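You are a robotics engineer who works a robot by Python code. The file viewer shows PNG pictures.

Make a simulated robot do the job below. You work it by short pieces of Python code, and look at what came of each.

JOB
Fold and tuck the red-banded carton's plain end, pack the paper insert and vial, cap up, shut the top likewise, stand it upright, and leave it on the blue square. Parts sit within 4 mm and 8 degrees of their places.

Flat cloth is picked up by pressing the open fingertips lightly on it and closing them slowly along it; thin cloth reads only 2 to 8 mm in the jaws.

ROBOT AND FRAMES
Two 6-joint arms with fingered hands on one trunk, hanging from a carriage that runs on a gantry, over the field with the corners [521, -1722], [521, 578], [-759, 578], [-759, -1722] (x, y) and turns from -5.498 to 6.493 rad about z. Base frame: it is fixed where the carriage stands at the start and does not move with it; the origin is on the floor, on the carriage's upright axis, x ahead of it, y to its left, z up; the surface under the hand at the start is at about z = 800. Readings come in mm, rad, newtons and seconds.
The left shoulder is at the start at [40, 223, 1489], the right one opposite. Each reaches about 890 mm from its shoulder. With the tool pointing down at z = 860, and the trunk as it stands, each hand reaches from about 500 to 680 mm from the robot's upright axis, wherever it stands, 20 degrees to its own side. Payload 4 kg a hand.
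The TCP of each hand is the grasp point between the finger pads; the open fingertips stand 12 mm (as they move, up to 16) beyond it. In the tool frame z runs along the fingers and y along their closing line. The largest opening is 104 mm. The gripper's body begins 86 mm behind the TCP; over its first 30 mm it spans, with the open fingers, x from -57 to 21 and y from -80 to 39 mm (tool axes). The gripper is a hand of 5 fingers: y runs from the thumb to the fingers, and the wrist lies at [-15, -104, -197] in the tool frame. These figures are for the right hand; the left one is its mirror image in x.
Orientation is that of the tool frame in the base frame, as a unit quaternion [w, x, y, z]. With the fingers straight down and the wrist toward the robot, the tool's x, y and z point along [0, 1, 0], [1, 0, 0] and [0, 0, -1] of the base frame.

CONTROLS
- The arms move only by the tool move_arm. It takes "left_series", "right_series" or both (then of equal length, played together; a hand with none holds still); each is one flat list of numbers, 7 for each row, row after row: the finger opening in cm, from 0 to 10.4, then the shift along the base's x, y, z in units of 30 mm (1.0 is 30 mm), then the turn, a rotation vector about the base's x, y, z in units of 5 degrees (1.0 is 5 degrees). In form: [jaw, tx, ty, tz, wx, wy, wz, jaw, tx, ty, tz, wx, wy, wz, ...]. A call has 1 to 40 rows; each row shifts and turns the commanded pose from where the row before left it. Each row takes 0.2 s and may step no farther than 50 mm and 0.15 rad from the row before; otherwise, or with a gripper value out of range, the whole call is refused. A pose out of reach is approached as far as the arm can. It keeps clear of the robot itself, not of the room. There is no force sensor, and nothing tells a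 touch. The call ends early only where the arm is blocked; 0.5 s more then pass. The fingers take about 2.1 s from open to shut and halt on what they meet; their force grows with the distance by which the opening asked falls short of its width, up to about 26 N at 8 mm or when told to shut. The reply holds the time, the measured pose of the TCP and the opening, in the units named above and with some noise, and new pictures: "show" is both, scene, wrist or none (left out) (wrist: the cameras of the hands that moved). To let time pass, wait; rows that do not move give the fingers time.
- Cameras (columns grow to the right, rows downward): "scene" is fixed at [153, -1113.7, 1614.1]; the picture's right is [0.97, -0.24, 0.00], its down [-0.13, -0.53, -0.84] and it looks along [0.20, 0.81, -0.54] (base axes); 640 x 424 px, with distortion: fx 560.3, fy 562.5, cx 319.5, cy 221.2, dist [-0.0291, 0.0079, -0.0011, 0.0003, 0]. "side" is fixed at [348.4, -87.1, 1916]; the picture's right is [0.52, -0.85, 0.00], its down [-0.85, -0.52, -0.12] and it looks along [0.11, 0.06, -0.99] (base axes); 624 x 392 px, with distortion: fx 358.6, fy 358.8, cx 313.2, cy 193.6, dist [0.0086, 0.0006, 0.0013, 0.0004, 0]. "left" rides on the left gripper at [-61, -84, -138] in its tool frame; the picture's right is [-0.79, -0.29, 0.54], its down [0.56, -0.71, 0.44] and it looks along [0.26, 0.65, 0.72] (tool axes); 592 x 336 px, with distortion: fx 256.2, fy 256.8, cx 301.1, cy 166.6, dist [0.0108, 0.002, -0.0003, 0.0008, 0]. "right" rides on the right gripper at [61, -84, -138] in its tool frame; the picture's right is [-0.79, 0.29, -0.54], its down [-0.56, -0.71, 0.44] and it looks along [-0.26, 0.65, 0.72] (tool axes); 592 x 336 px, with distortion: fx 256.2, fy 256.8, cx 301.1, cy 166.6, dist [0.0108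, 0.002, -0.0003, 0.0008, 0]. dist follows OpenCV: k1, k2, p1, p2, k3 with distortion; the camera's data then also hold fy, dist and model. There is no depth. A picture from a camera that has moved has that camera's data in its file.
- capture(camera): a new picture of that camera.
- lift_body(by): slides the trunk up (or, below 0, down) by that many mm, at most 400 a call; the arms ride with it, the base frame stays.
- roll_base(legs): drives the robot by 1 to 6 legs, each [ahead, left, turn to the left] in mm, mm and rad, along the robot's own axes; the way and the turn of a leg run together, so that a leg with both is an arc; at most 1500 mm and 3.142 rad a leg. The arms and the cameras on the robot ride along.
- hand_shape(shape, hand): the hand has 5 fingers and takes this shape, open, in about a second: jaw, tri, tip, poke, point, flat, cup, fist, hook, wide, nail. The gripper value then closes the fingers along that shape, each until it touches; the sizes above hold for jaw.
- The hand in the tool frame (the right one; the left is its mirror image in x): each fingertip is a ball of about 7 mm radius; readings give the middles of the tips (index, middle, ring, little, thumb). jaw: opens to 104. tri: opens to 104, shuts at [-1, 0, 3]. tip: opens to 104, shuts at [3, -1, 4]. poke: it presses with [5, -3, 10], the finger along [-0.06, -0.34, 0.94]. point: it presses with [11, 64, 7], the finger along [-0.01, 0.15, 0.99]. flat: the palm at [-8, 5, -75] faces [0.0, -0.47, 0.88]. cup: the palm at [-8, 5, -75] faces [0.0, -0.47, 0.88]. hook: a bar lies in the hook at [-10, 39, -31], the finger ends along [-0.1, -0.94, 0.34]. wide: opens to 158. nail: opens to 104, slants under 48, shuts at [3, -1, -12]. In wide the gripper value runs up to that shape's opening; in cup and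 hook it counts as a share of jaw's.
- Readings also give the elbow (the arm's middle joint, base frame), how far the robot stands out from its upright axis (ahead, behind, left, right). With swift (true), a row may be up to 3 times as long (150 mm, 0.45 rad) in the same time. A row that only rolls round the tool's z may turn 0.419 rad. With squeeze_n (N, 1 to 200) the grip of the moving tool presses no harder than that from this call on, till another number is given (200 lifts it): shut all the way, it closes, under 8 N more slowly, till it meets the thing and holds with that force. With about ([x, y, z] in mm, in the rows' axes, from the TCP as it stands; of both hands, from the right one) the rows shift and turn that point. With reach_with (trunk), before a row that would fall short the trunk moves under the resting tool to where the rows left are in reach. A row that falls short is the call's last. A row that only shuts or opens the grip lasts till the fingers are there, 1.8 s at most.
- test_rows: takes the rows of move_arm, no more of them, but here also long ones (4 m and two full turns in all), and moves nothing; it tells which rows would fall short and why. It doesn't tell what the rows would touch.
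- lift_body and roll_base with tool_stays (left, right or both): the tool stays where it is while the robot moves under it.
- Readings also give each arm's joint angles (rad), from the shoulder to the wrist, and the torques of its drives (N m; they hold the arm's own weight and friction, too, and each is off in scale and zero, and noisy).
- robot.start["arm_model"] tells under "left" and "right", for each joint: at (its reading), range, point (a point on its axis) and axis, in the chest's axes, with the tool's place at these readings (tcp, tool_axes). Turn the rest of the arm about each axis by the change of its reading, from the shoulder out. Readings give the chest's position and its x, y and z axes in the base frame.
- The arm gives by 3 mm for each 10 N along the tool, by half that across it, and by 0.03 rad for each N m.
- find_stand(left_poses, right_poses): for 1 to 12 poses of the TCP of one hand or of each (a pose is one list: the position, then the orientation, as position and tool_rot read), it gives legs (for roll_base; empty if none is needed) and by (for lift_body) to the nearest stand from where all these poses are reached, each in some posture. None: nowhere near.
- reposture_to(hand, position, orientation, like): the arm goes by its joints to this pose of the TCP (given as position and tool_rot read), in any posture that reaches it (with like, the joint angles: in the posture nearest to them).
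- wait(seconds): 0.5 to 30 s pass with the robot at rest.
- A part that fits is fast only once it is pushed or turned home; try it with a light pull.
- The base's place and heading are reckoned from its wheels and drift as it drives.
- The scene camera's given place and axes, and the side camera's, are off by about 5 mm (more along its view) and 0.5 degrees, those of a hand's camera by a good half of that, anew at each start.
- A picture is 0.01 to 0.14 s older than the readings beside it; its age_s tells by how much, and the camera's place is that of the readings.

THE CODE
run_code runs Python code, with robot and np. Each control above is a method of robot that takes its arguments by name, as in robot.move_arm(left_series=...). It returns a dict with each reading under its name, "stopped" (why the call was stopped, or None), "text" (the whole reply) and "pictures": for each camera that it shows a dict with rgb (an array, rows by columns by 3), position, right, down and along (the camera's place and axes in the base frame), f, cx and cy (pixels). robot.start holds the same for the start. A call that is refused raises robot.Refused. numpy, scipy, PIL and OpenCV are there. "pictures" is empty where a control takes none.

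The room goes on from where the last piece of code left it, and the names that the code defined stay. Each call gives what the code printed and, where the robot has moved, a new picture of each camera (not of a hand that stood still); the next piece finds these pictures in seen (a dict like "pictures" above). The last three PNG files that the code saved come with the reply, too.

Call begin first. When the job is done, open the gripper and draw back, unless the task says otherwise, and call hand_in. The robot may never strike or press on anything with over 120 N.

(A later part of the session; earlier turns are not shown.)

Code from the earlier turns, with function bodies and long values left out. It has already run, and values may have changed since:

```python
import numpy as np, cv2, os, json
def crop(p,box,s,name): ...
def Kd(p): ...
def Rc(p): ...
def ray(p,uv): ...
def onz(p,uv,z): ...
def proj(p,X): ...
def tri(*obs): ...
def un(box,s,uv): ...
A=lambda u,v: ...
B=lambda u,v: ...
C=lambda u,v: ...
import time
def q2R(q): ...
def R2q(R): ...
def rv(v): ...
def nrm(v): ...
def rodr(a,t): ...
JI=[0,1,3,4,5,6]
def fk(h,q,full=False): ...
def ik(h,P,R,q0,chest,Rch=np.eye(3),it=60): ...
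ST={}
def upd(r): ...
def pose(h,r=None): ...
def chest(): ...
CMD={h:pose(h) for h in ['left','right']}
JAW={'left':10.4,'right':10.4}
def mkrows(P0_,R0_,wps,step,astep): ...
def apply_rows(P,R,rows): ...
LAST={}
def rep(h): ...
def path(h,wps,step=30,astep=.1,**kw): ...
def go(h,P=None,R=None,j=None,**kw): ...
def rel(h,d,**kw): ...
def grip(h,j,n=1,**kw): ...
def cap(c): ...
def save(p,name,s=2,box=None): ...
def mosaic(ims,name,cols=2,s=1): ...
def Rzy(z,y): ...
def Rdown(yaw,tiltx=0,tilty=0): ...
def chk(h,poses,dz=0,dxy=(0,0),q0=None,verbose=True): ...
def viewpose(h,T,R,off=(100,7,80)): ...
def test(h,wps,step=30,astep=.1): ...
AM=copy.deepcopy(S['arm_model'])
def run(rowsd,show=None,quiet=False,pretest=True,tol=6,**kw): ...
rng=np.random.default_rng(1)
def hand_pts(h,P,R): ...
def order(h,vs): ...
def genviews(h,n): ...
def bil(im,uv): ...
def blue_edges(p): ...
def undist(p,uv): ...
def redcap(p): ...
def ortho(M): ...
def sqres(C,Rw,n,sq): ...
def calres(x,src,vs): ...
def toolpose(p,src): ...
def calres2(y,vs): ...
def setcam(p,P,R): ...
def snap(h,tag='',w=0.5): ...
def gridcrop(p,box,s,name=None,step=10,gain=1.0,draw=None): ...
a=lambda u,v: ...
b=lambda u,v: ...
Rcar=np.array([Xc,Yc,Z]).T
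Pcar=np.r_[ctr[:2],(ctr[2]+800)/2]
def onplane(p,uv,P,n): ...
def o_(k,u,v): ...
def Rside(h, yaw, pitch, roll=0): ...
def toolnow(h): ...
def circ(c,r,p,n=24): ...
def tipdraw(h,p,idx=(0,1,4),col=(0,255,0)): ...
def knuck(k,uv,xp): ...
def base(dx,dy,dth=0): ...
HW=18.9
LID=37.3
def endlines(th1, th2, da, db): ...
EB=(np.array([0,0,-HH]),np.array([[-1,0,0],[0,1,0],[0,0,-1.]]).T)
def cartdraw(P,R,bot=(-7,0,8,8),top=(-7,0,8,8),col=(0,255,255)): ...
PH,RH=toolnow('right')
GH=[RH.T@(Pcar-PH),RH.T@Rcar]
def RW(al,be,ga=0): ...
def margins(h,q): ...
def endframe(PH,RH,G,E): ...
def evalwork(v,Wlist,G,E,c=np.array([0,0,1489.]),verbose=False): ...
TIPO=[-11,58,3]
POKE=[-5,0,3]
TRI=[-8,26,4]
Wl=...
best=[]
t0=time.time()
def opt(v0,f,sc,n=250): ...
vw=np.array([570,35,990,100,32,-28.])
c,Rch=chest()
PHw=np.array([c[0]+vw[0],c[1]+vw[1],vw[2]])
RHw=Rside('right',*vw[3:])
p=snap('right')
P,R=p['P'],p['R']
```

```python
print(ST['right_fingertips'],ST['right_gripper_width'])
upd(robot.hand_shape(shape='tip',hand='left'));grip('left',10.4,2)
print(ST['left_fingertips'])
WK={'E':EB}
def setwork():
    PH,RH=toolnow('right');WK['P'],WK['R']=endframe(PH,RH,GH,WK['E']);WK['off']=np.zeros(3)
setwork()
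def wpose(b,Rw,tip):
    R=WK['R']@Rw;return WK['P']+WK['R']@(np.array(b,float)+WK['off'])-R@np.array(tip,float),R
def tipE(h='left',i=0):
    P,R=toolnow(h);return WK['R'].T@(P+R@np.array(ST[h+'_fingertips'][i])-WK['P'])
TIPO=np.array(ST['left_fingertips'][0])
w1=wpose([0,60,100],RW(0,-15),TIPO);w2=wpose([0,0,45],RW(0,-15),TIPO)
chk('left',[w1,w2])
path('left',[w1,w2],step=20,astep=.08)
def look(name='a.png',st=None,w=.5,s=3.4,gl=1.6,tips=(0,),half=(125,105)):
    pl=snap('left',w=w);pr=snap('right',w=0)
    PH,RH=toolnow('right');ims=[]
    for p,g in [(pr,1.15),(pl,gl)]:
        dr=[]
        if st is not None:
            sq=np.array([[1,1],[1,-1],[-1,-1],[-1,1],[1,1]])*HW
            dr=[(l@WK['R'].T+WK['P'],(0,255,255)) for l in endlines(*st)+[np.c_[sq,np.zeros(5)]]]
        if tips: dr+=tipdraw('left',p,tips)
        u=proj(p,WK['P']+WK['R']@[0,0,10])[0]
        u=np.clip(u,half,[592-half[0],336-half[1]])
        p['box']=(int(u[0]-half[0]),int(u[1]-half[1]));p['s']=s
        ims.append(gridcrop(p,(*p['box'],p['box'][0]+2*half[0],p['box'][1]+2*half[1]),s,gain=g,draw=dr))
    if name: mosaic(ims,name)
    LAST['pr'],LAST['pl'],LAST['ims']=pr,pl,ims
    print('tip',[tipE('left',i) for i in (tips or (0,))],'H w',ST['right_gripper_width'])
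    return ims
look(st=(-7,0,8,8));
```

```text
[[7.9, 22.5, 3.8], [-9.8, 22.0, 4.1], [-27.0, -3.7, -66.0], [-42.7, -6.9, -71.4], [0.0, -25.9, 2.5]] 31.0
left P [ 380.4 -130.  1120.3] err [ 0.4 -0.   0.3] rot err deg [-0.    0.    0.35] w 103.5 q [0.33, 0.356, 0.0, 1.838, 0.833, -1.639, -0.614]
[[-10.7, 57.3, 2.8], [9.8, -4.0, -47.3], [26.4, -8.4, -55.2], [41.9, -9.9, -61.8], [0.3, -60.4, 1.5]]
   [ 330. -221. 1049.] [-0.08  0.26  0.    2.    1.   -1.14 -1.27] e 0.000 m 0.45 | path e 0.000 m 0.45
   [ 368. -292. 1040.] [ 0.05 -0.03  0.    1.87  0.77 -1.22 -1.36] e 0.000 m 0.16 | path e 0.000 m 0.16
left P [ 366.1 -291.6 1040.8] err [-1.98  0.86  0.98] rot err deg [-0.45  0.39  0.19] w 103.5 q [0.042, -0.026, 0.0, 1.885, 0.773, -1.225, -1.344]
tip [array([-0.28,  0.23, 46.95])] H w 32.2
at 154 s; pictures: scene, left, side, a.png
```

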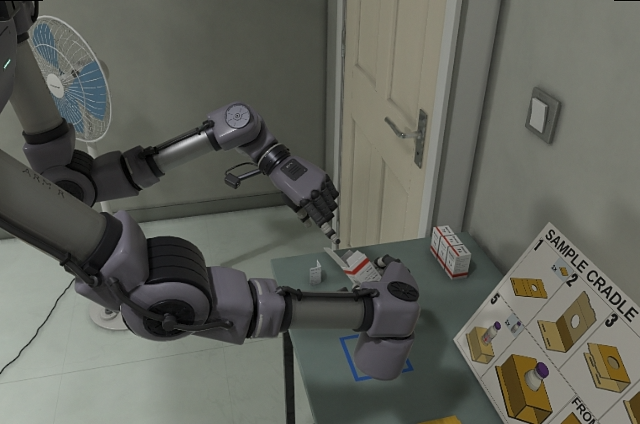

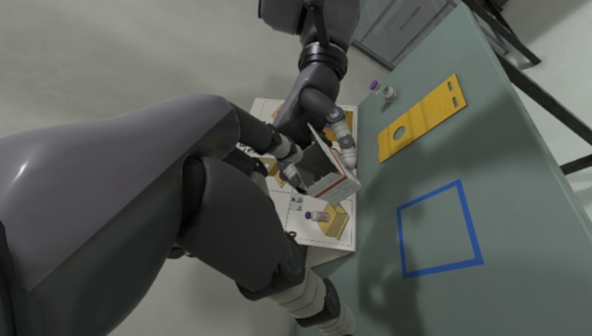

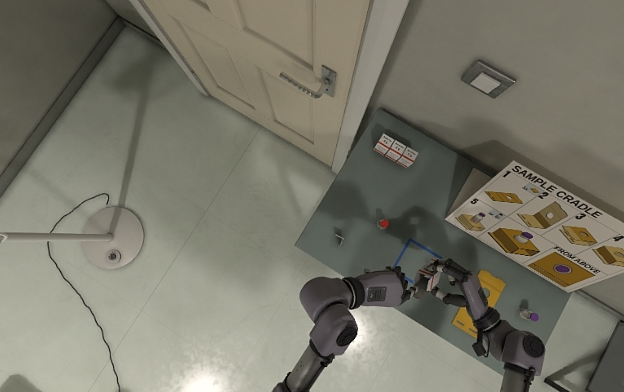

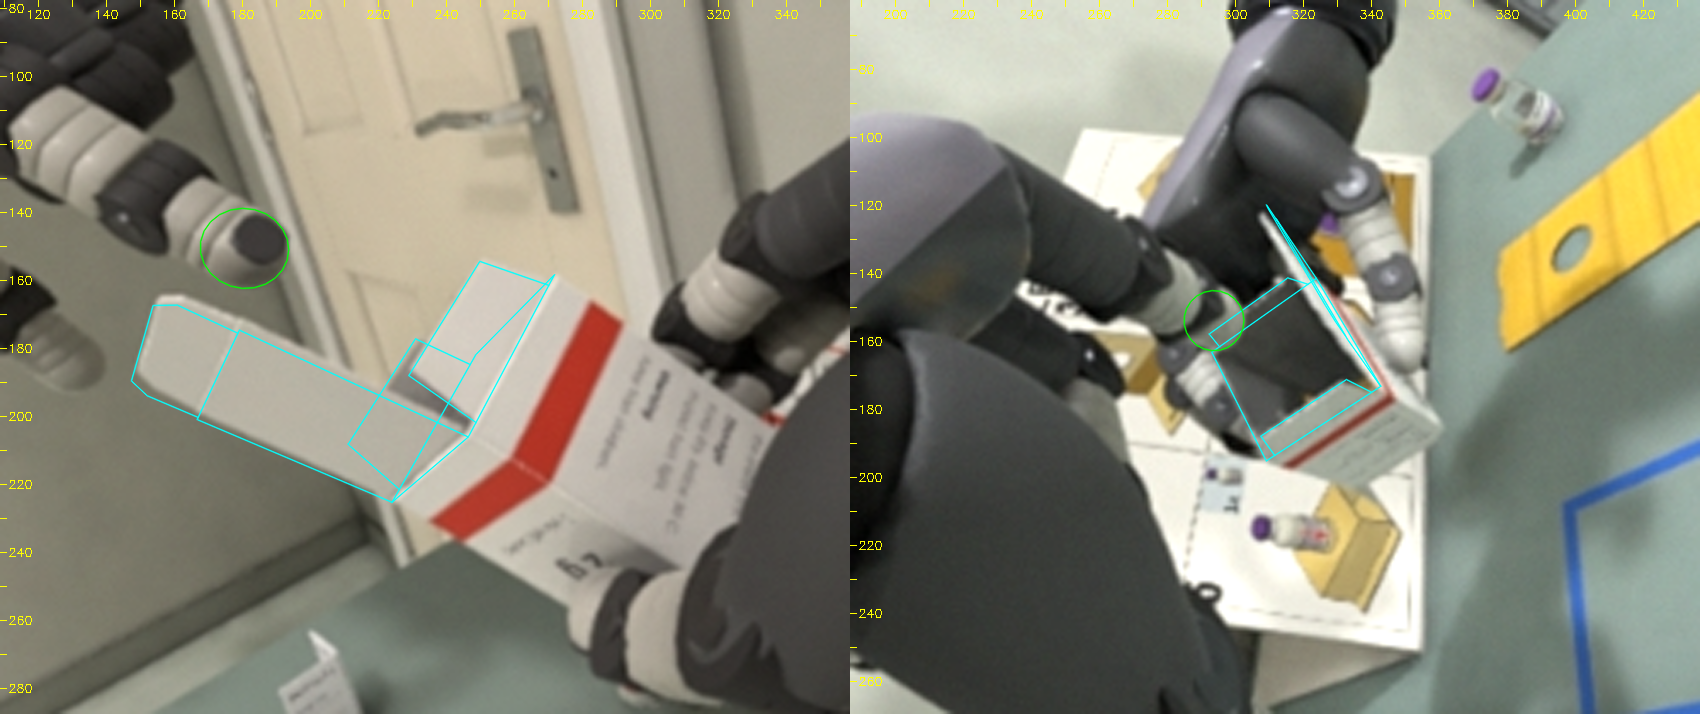

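```python
WK['off']=np.array([0,0,-1.0])
def wmove(pts,Rw,tip,step=5,astep=.05,**kw):
    return path('left',[wpose(b,Rw,tip) for b in pts],step=step,astep=astep,quiet=True,**kw)
def dustpath(sg,a0,a1,d=12.,n=None,f=0):
    out=[]
    for a_ in np.linspace(a0,a1,n or int(abs(a1-a0)/15)+2):
        ph=np.radians(a_)-np.arcsin(7.3/d)
        out.append([f,sg*(HW-d*np.sin(ph)),d*np.cos(ph)])
    return out
Rw=RW(0,-15)
wmove([[0,-32,28]],Rw,TIPO,step=10)
wmove([[0,-31,10]]+dustpath(-1,0,90),Rw,TIPO)
i1=look(None,st=(-7,0,90,8))
wmove([[0,-9,30],[0,0,40]],Rw,TIPO)
i2=look(None,st=(-7,0,45,8))
mosaic(i1+i2,'a.png')
```

```text
tip [array([ 0.32, -9.37,  8.33])] H w 32.2
tip [array([-0.02,  0.25, 40.96])] H w 31.8
at 161 s; pictures: scene, left, side, a.png
```

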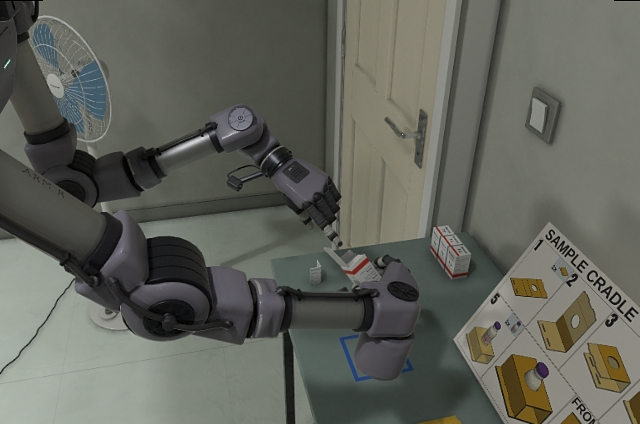

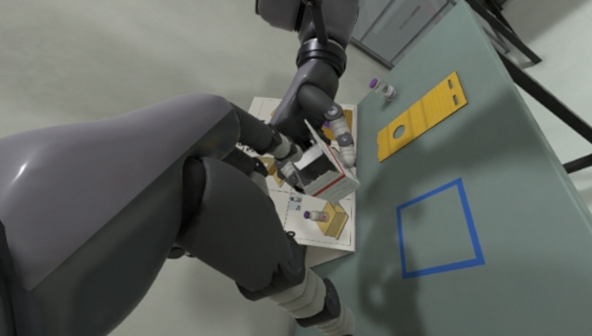

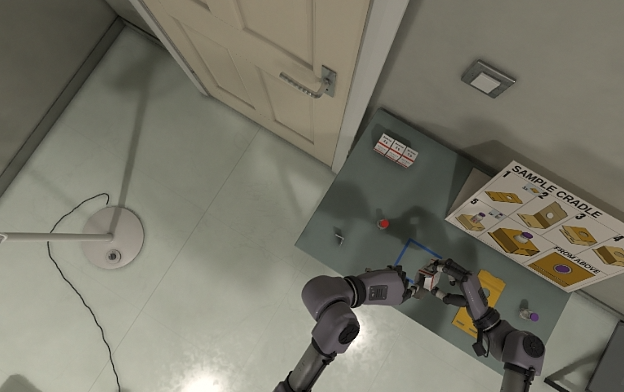

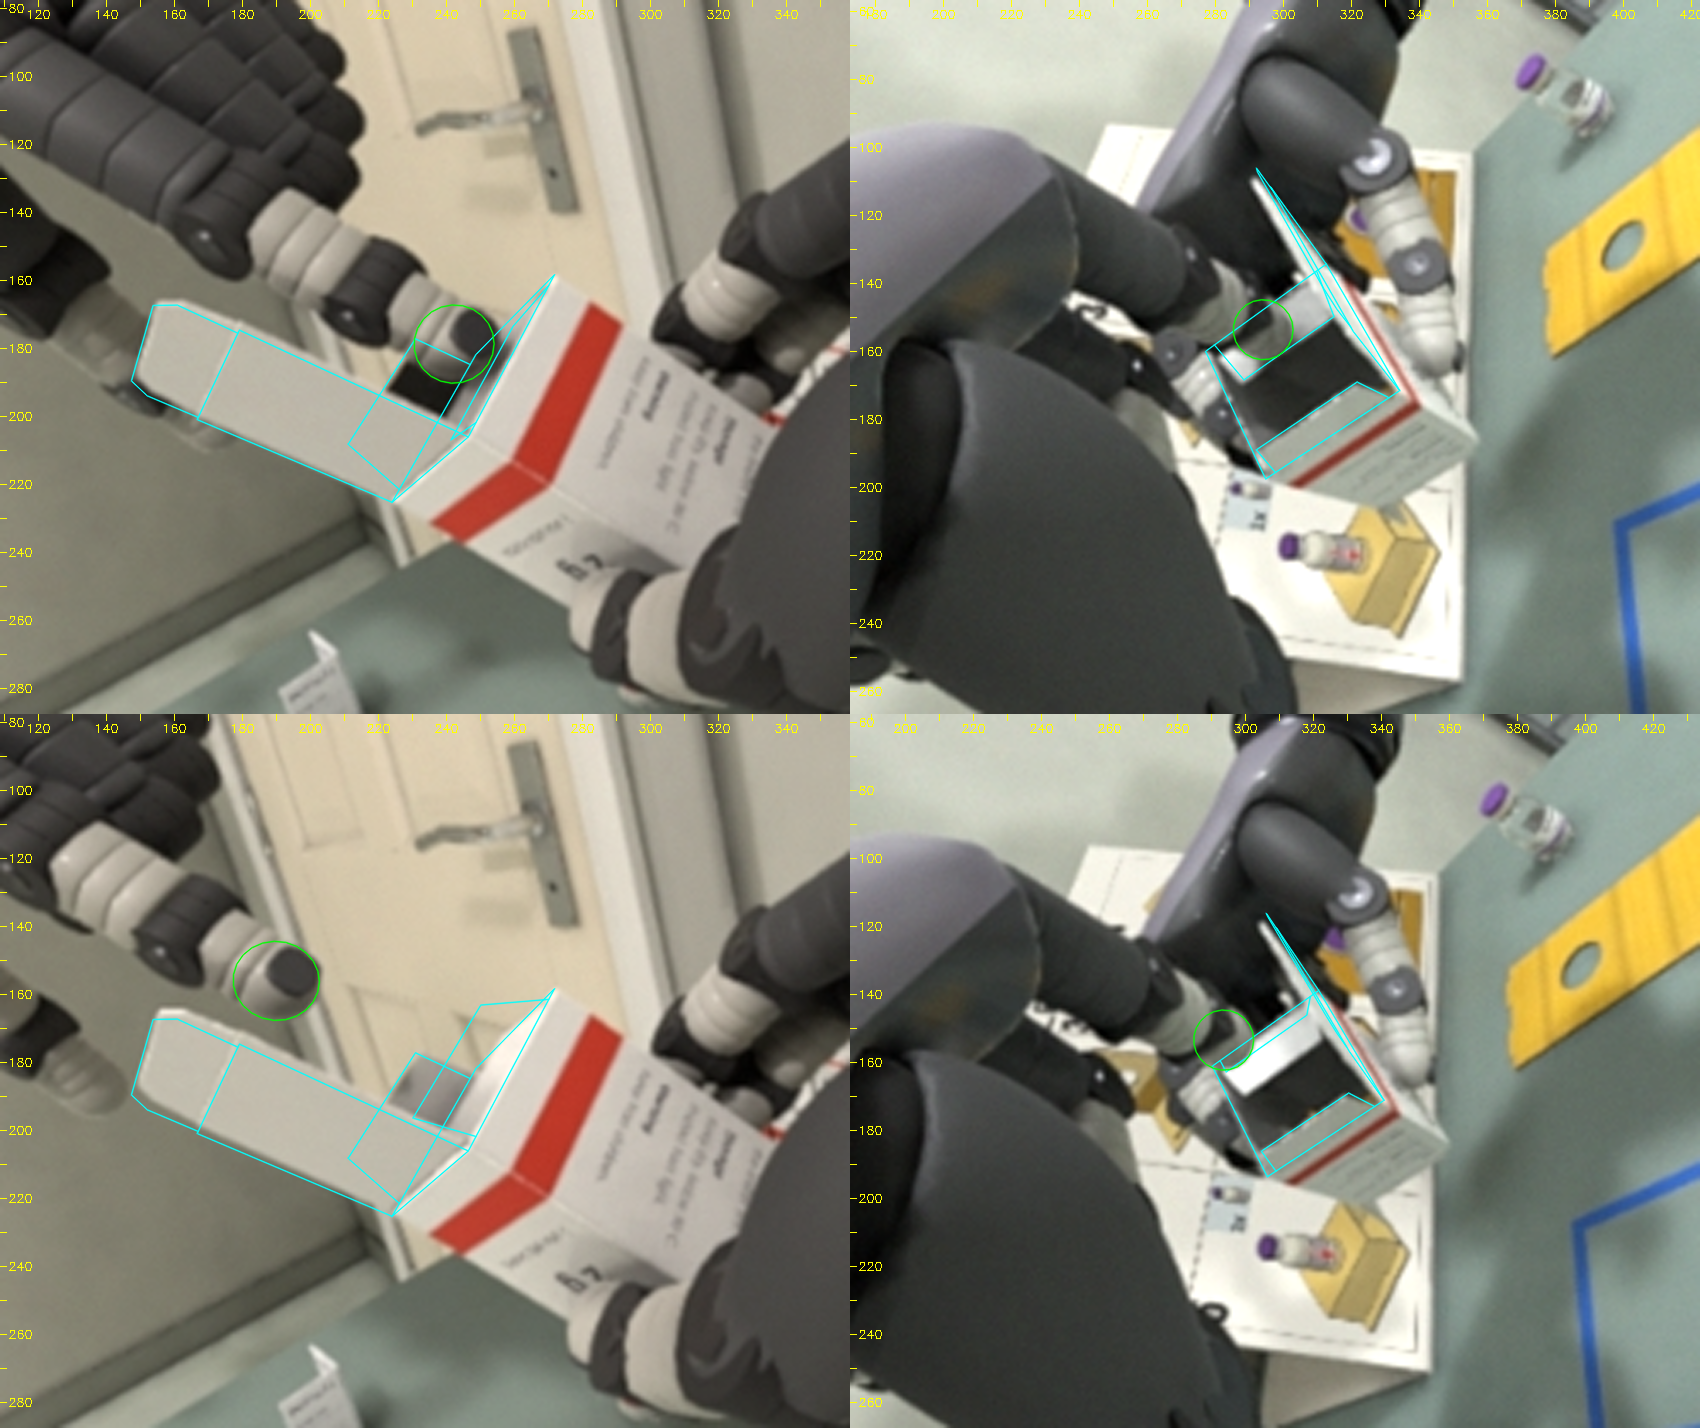

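```python
wmove([[0,32,28]],Rw,TIPO,step=10)
wmove([[0,31,10]]+dustpath(1,0,92),Rw,TIPO)
i1=look(None,st=(-7,0,75,92),s=5,half=(85,70))
wmove([[0,9,30],[8,0,45]],Rw,TIPO)
i2=look(None,st=(-7,0,75,75),s=5,half=(85,70))
mosaic(i1+i2,'a.png')
```

```text
tip [array([0.5 , 9.54, 7.4 ])] H w 31.8
tip [array([ 7.91, -0.31, 45.19])] H w 32.1
at 169 s; pictures: scene, left, side, a.png
```

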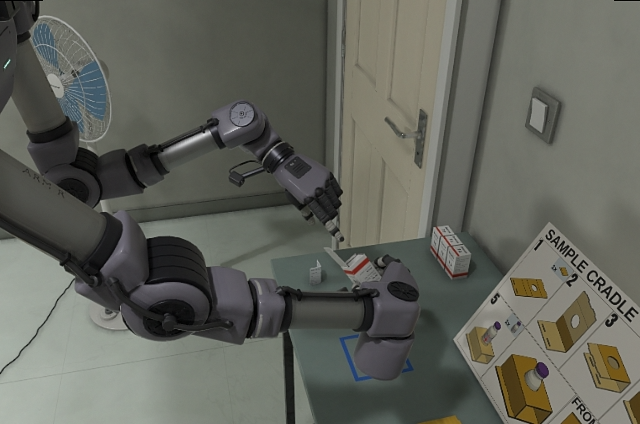

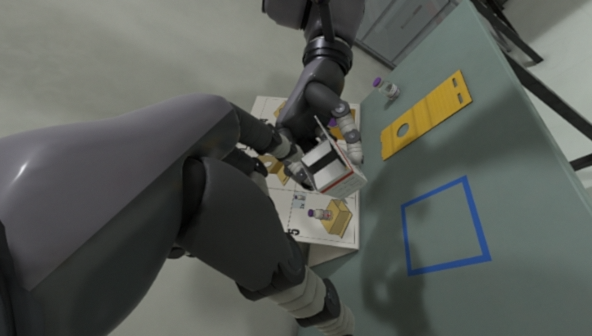

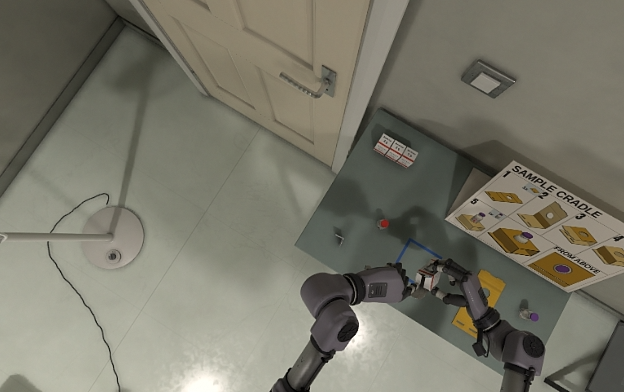

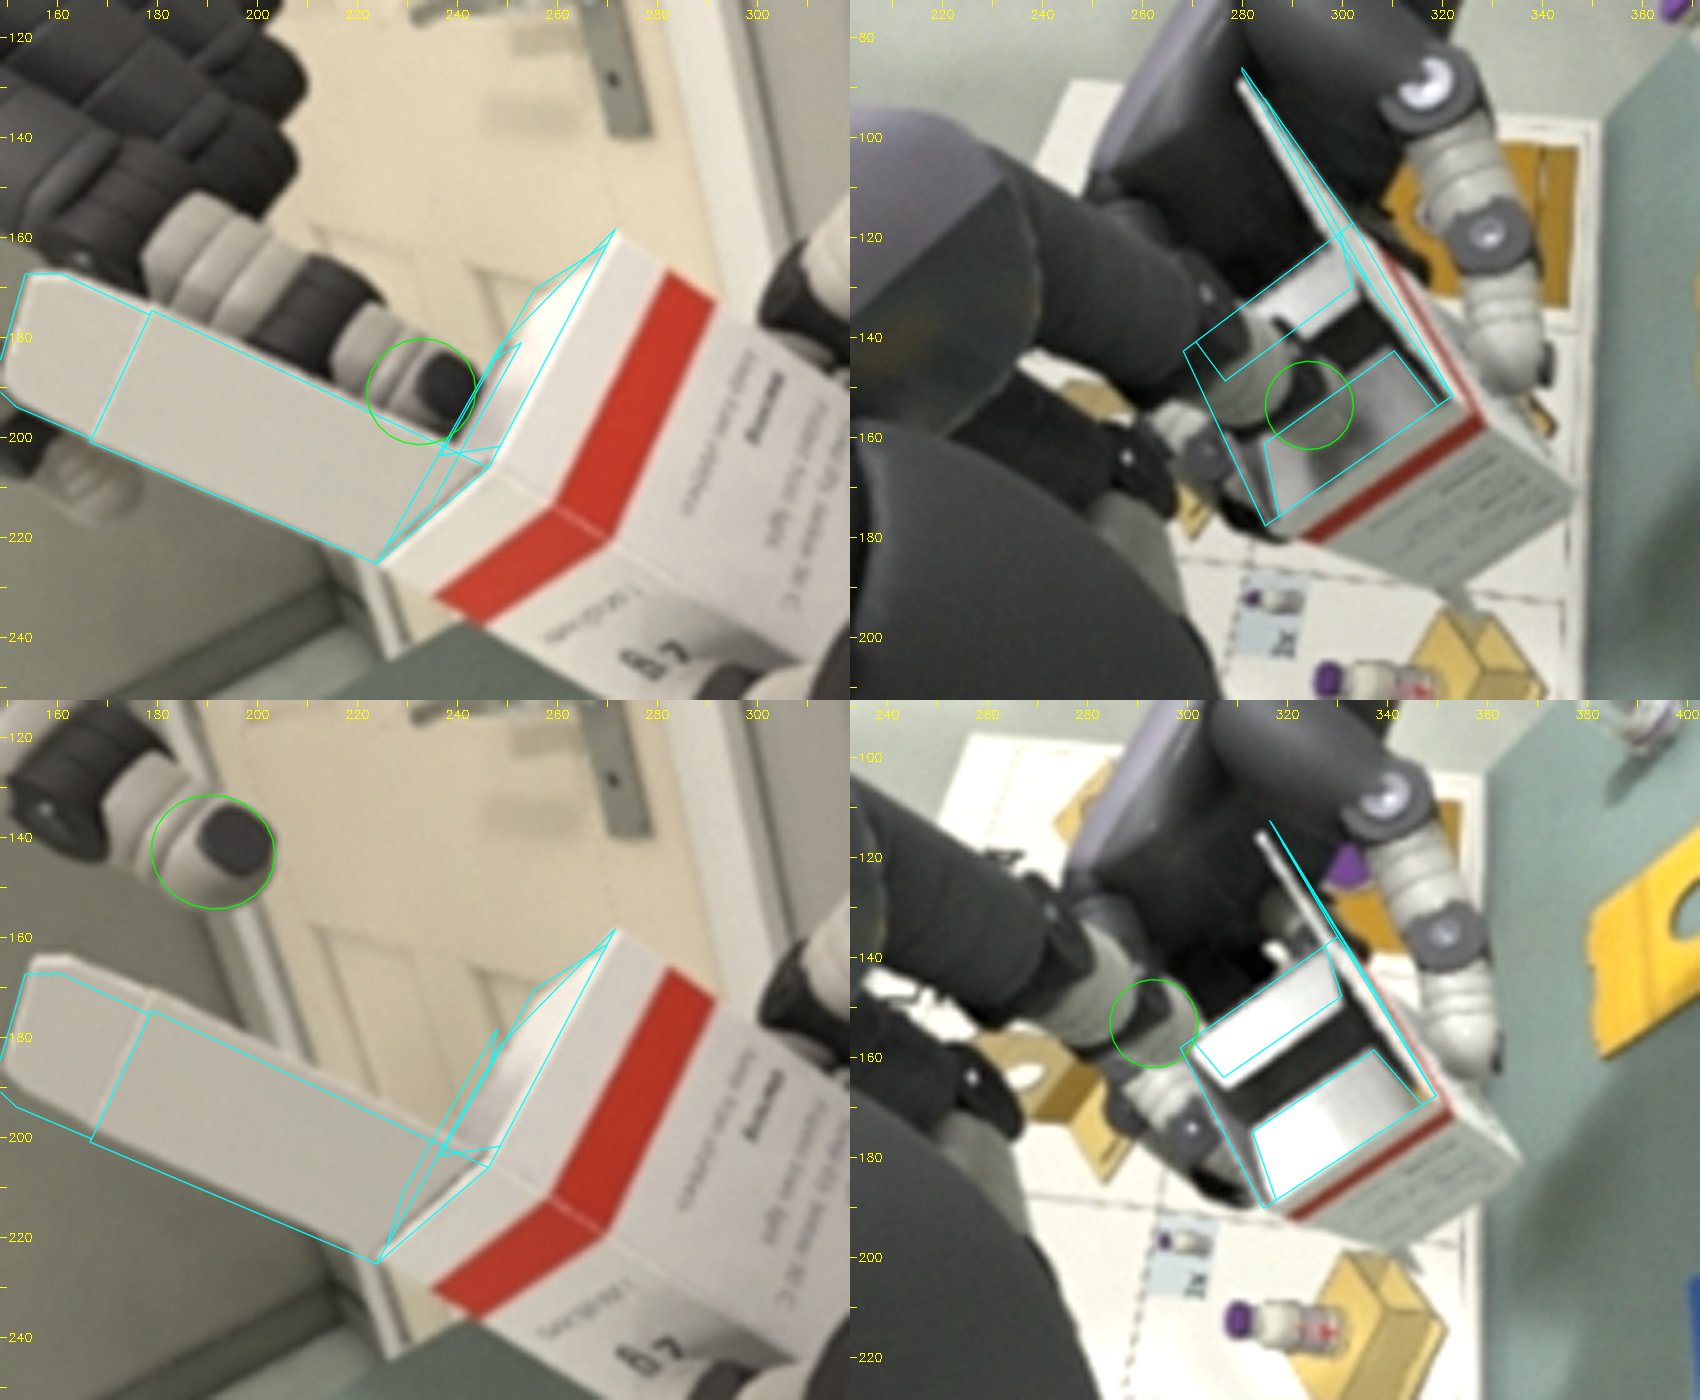

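```python
wmove([[0,-9,20]]+dustpath(-1,70,103)+[[0,-7,14],[0,9,16]]+dustpath(1,70,101)+[[0,7,20],[5,0,45]],Rw,TIPO)
i1=look(None,st=(-5,0,90,90),s=5,half=(85,70))
RB=7.3
def chain(th1,th2):
    a=np.radians(th1);b=a+np.radians(th2)
    K=np.array([-HW+LID*np.sin(a),0,LID*np.cos(a)]);u=np.array([np.sin(b),0,np.cos(b)]);n=np.array([-np.cos(b),0,np.sin(b)])
    return K,u,n
def ball_t(th1,th2,s):
    K,u,n=chain(th1,th2);return K+u*s+n*RB
def ball_l(th1,r):
    K,u,n=chain(th1,0);return K+u*(r-LID)+n*RB
Rw2=RW(10,-15)
pts=[[5,0,66],[-36,0,66],[-36,0,43]]+[ball_t(t,0,5) for t in np.arange(-8,86,8)]
chk('left',[wpose(b_,Rw,TIPO) for b_ in [pts[1],pts[2],pts[8],pts[-1]]])
print(np.array(pts))
mosaic(i1,'a.png')
```

```text
tip [array([ 4.36, -0.35, 45.5 ])] H w 31.5
   [ 327. -299. 1041.] [-0.07 -0.06  0.    2.    0.74 -1.24 -1.36] e 0.000 m 0.13 | path e 0.000 m 0.13
   [ 340. -308. 1023.] [-0.04 -0.08  0.    1.92  0.73 -1.21 -1.41] e 0.000 m 0.11 | path e 0.000 m 0.11
   [ 369. -296. 1034.] [ 0.05 -0.04  0.    1.85  0.76 -1.21 -1.37] e 0.000 m 0.15 | path e 0.000 m 0.15
   [ 403. -296. 1025.] [ 0.14 -0.03  0.    1.71  0.78 -1.17 -1.41] e 0.000 m 0.16 | path e 0.000 m 0.16
[[  5.     0.    66.  ]
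 [-36.     0.    66.  ]
 [-36.     0.    43.  ]
 [-32.02   0.    40.87]
 [-26.2    0.    42.3 ]
 [-20.24   0.    42.9 ]
 [-14.26   0.    42.67]
 [ -8.36   0.    41.61]
 [ -2.68   0.    39.74]
 [  2.7    0.    37.1 ]
 [  7.65   0.    33.73]
 [ 12.09   0.    29.71]
 [ 15.92   0.    25.1 ]
 [ 19.07   0.    20.01]
 [ 21.49   0.    14.53]]
at 176 s; pictures: scene, left, side, a.png
```

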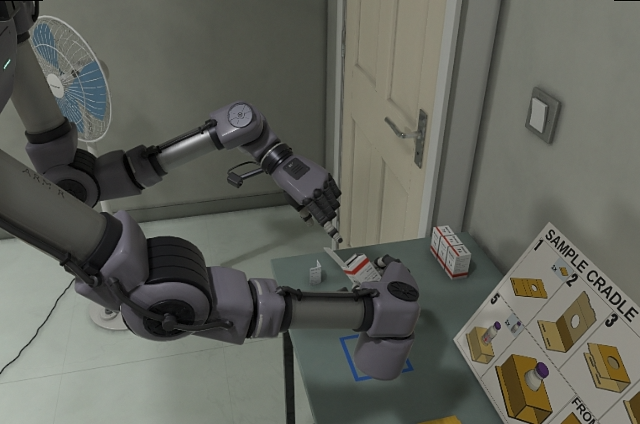

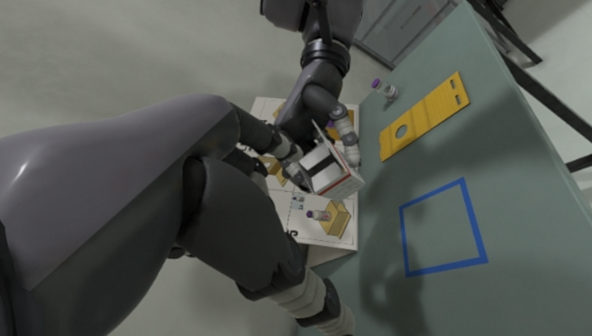

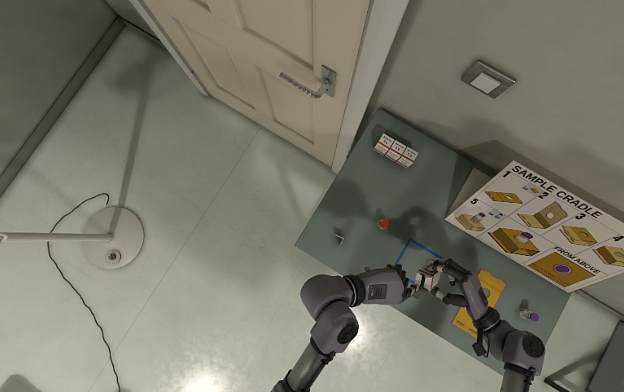

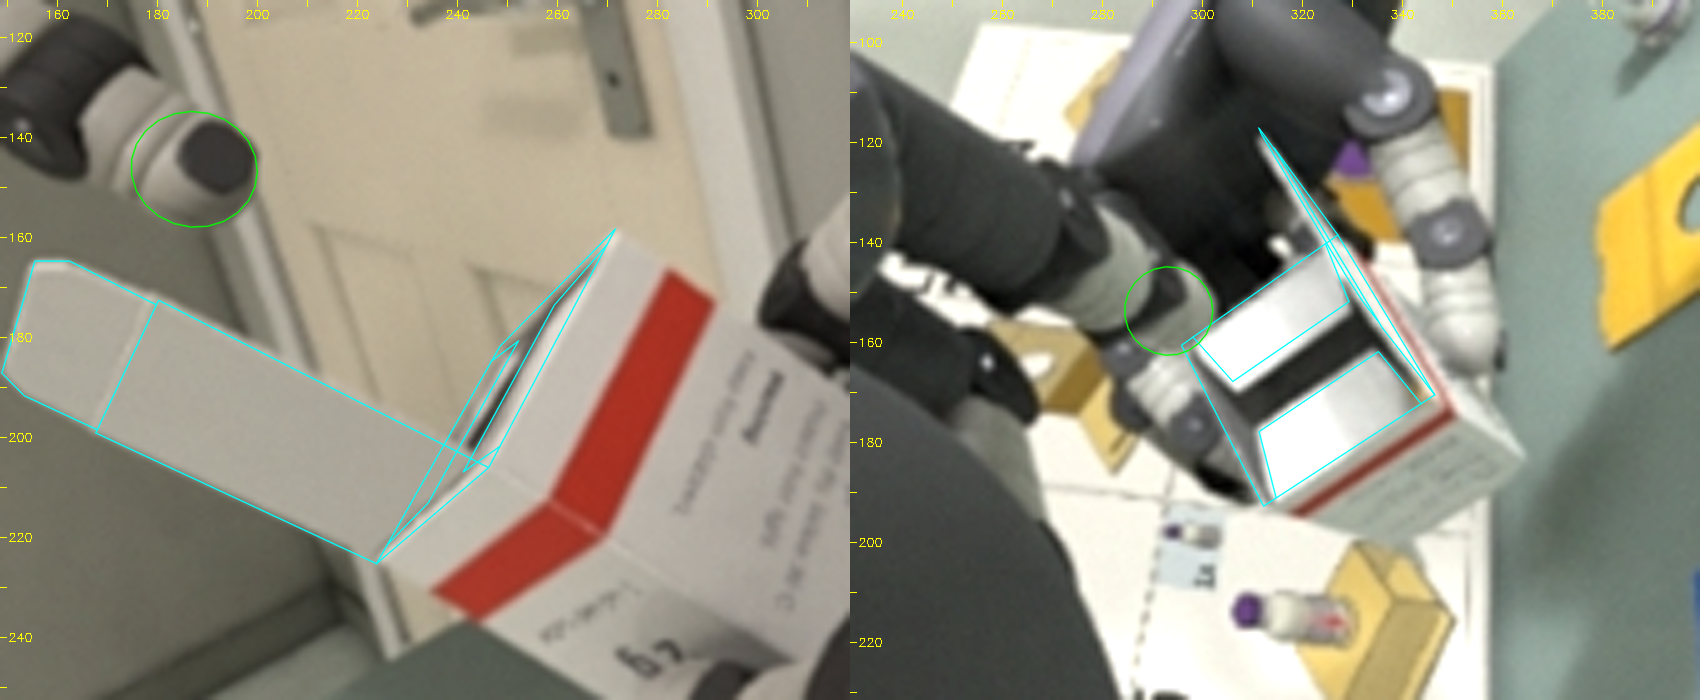

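```python
wmove([[5,0,66],[-37,0,66],[-37,0,43]],Rw,TIPO,step=10)
wmove([ball_t(t,0,5) for t in np.arange(-8,50,8)],Rw,TIPO,step=7)
i1=look(None,st=(48,0,90,90),s=5,half=(85,70))
wmove([ball_t(t,0,s_) for t,s_ in [(56,5),(64,5.5),(72,6),(80,6.5),(87,7)]],Rw,TIPO,step=7)
i2=look(None,st=(87,0,90,90),s=5,half=(85,70))
mosaic(i1+i2,'a.png')
```

```text
tip [array([ 7.43, -0.63, 34.67])] H w 31.4
tip [array([24.54, -0.45, 10.51])] H w 31.4
at 183 s; pictures: scene, left, side, a.png
```

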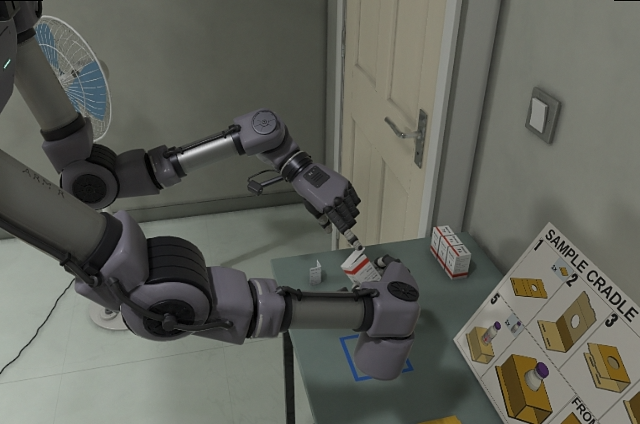

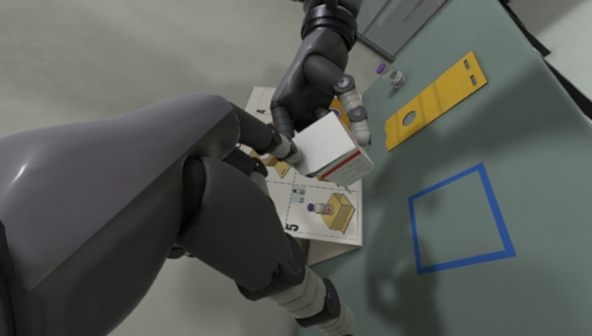

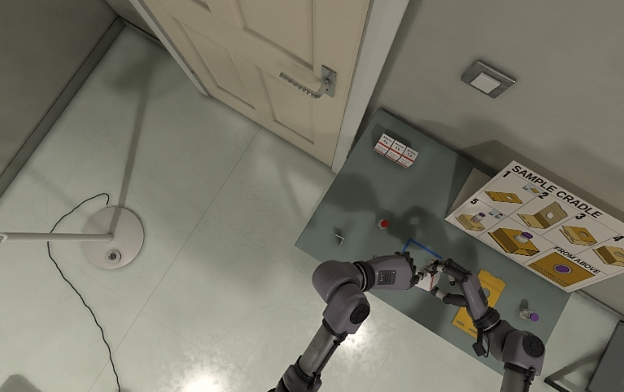

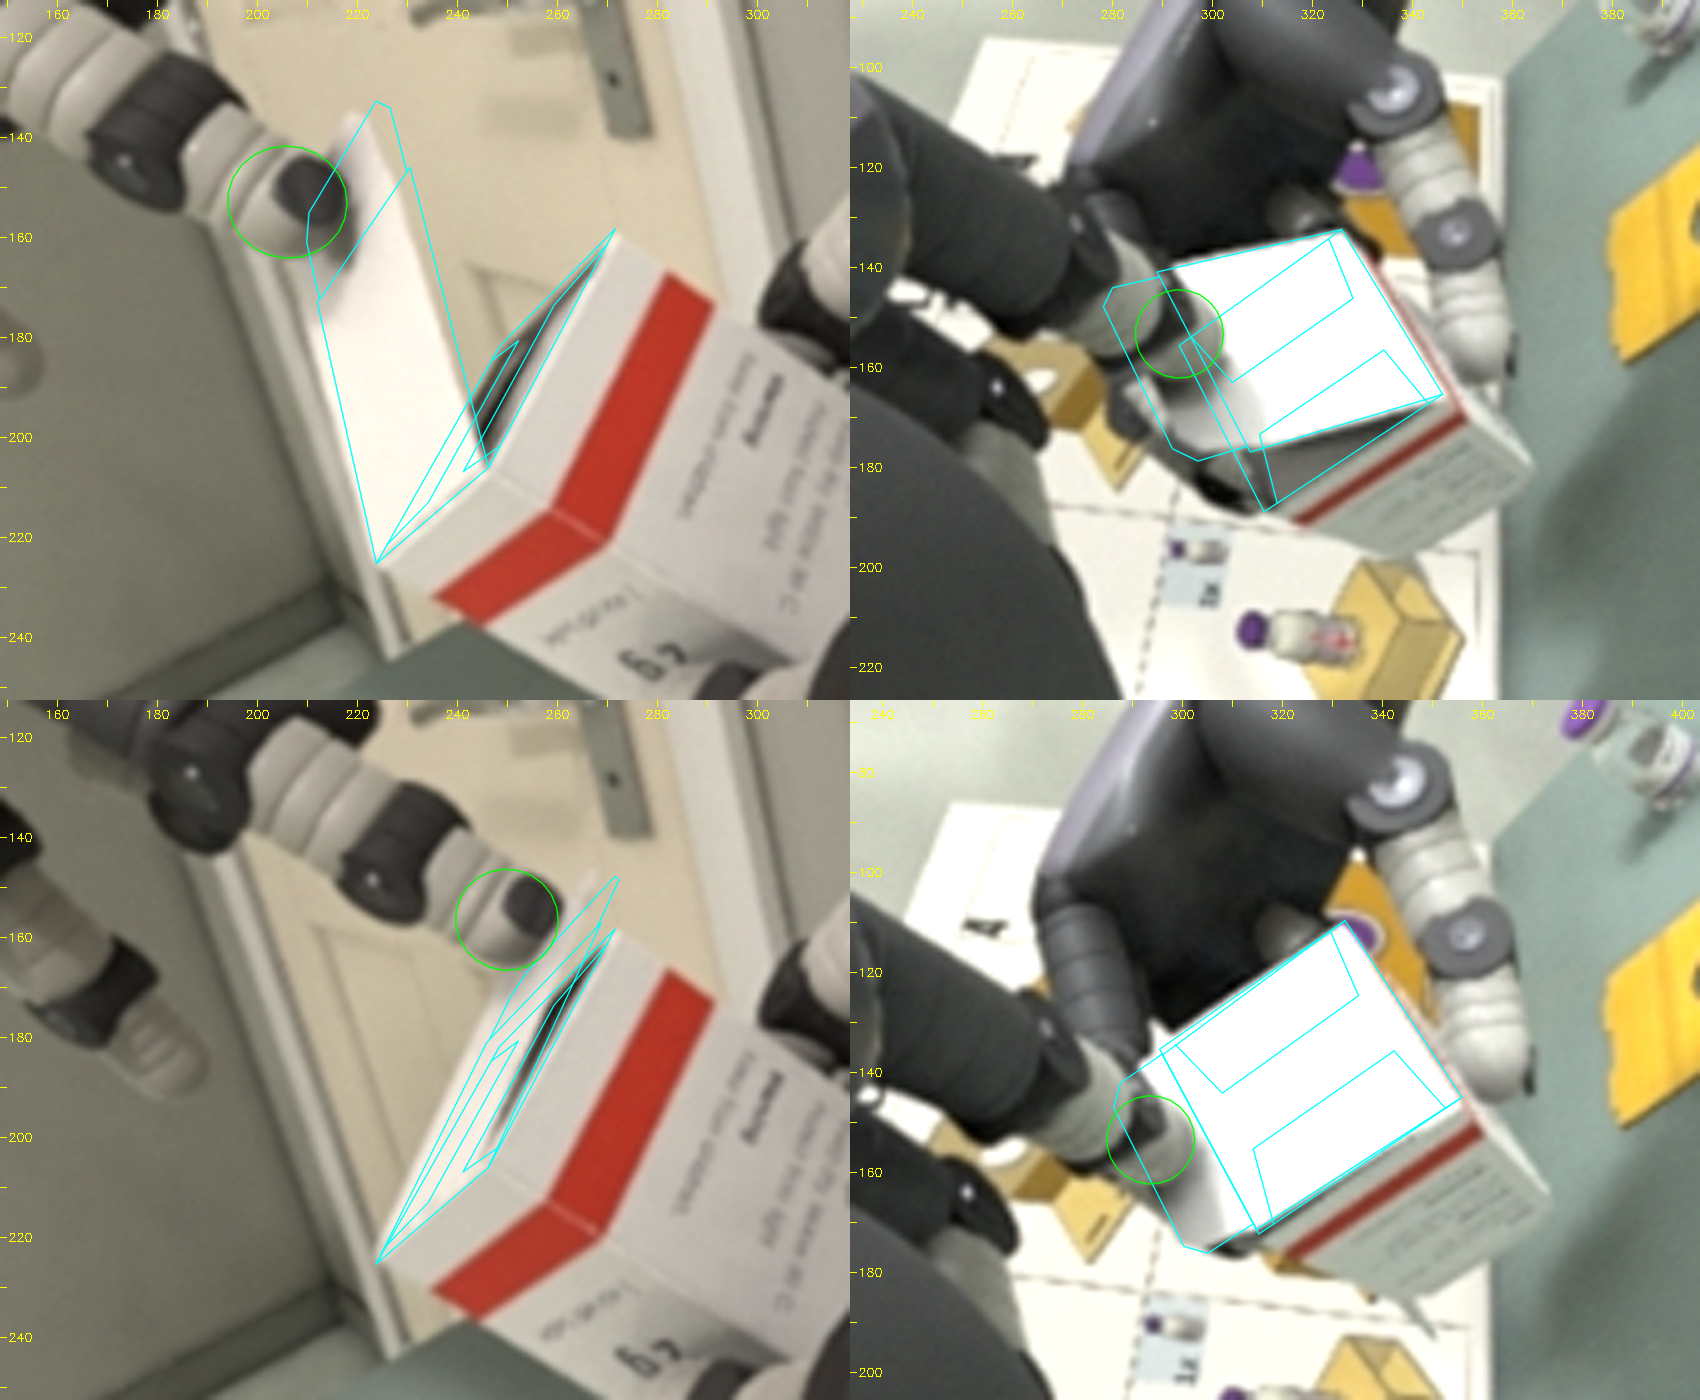

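```python
Rw2=RW(20,15)
chk('left',[wpose(b_,Rw2,TIPO) for b_ in [[25,0,28],[31,0,-10],[20,0,20]]])
wmove([[25,0,28]],Rw,TIPO)
wmove([[25,0,28]],Rw2,TIPO)
i1=look(st=(73,0,90,90),s=5,half=(85,70),gl=1.3)
```

```text
[ 412. -303. 1009.] [ 0.49  0.19  0.    0.93  1.66 -1.42 -1.82] e 0.000 m 0.38 | path e 0.000 m 0.25
   [ 437. -315.  983.] [ 0.78  0.14  0.    0.33  1.64 -1.44 -2.13] e 0.046 m 0.29 | path e 0.046 m 0.29
   [ 412. -308. 1001.] [ 2.97  0.61  0.    0.03  1.16 -0.9  -3.  ] e 5.136 m 0.00 | path e 5.136 m 0.00
tip [array([24.05,  0.44, 29.33])] H w 32.5
at 188 s; pictures: scene, left, side, a.png
```

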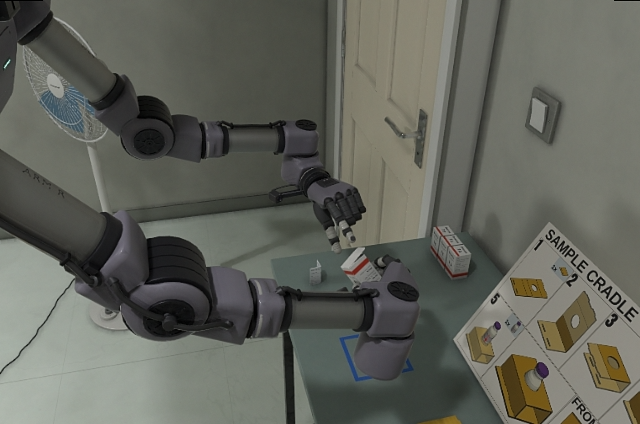

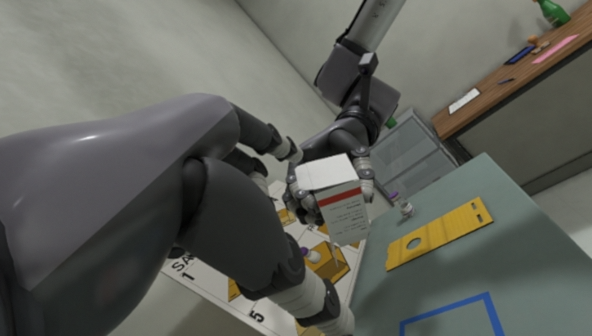

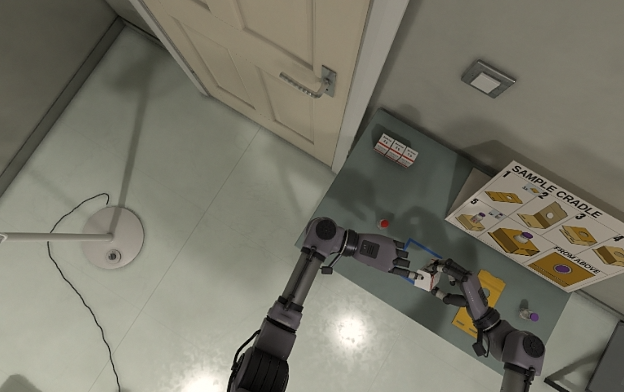

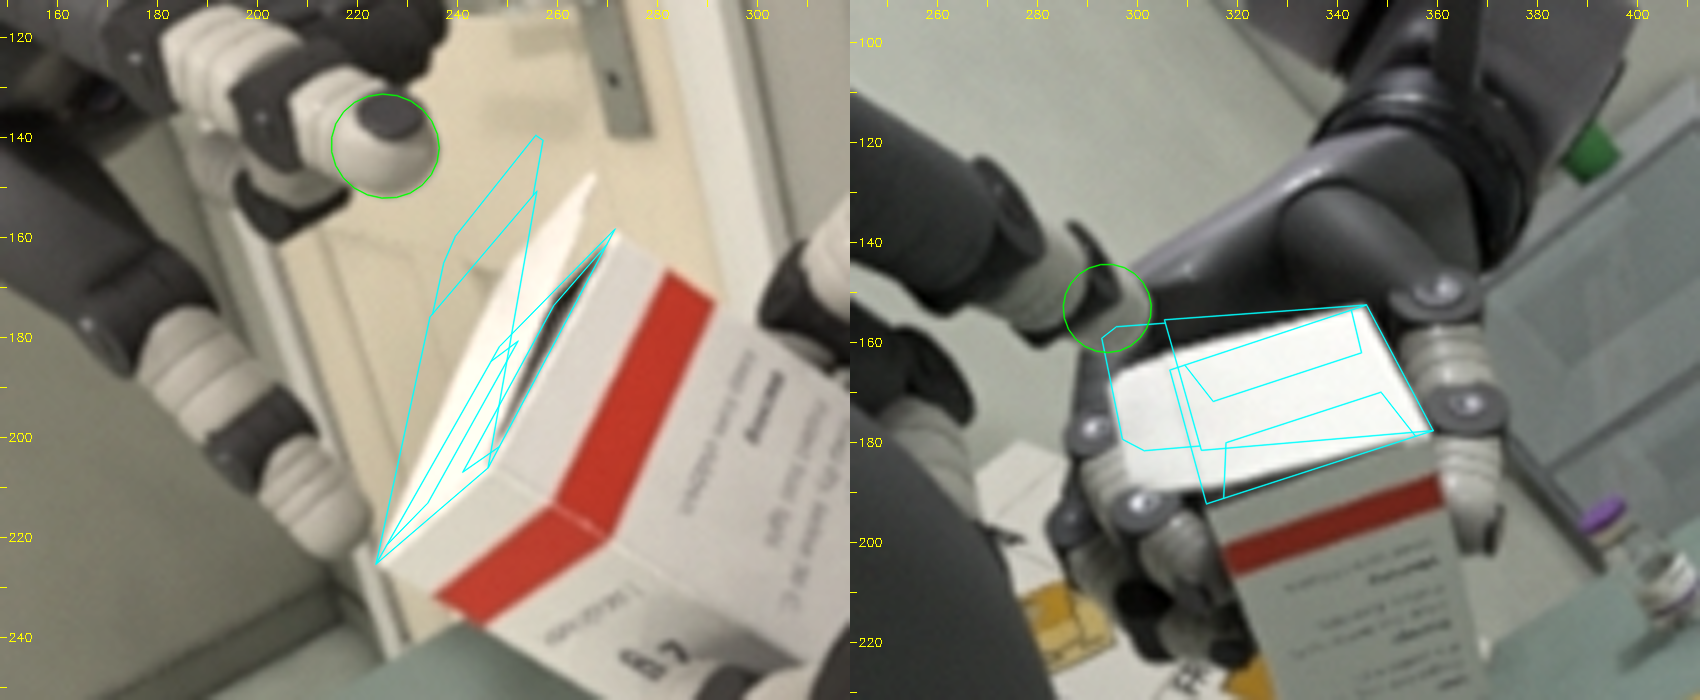

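```python
def both(d,step=10):
    rows={h:mkrows(*CMD[h],[(CMD[h][0]+np.array(d,float),CMD[h][1],JAW[h])],step,.05) for h in ['left','right']}
    run(rows)
both([-30,0,15])
upd(robot.wait(seconds=.5));setwork()
chk('left',[wpose(b_,Rw2,TIPO) for b_ in [[25,0,28],[31,0,-10],[20,0,20]]])
wmove([[25,0,28]],Rw2,TIPO)
upd(robot.wait(seconds=.5));print(tipE())
WK['off']=np.array([25,0,28])-tipE();print(WK['off'])
wmove([[25.5,0,14],[26,0,8],[27.5,0,4],[29,0,0]],Rw2,TIPO,step=3)
i1=look(st=(89,40,90,90),s=7,half=(60,50),gl=1.3)
```

```text
left P [ 379.1 -301.2 1025.7] err [-2.7   1.45  1.78] rot err deg [-0.18  0.28  0.08] w 103.5 q [0.318, 0.213, 0.0, 1.237, 1.674, -1.386, -1.669]
right P [ 393.9 -384.7 1004.4] err [-0.9  1.3 -0.6] rot err deg [-0.01  0.65 -0.07] w 32.6 q [0.374, -0.108, 0.0, 1.086, 1.312, -1.112, -0.723]
   [ 381. -302. 1025.] [ 0.33  0.21  0.    1.22  1.67 -1.39 -1.68] e 0.000 m 0.40 | path e 0.000 m 0.40
   [ 407. -314.  999.] [ 0.48  0.16  0.    0.91  1.65 -1.4  -1.84] e 0.000 m 0.35 | path e 0.000 m 0.35
   [ 381. -307. 1017.] [ 0.34  0.2   0.    1.18  1.66 -1.39 -1.71] e 0.000 m 0.39 | path e 0.000 m 0.39
[24.22 -0.04 29.91]
[ 0.78  0.04 -1.91]
tip [array([28.55, -1.72,  0.69])] H w 32.0
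at 195 s; pictures: scene, right, left, side, a.png
```

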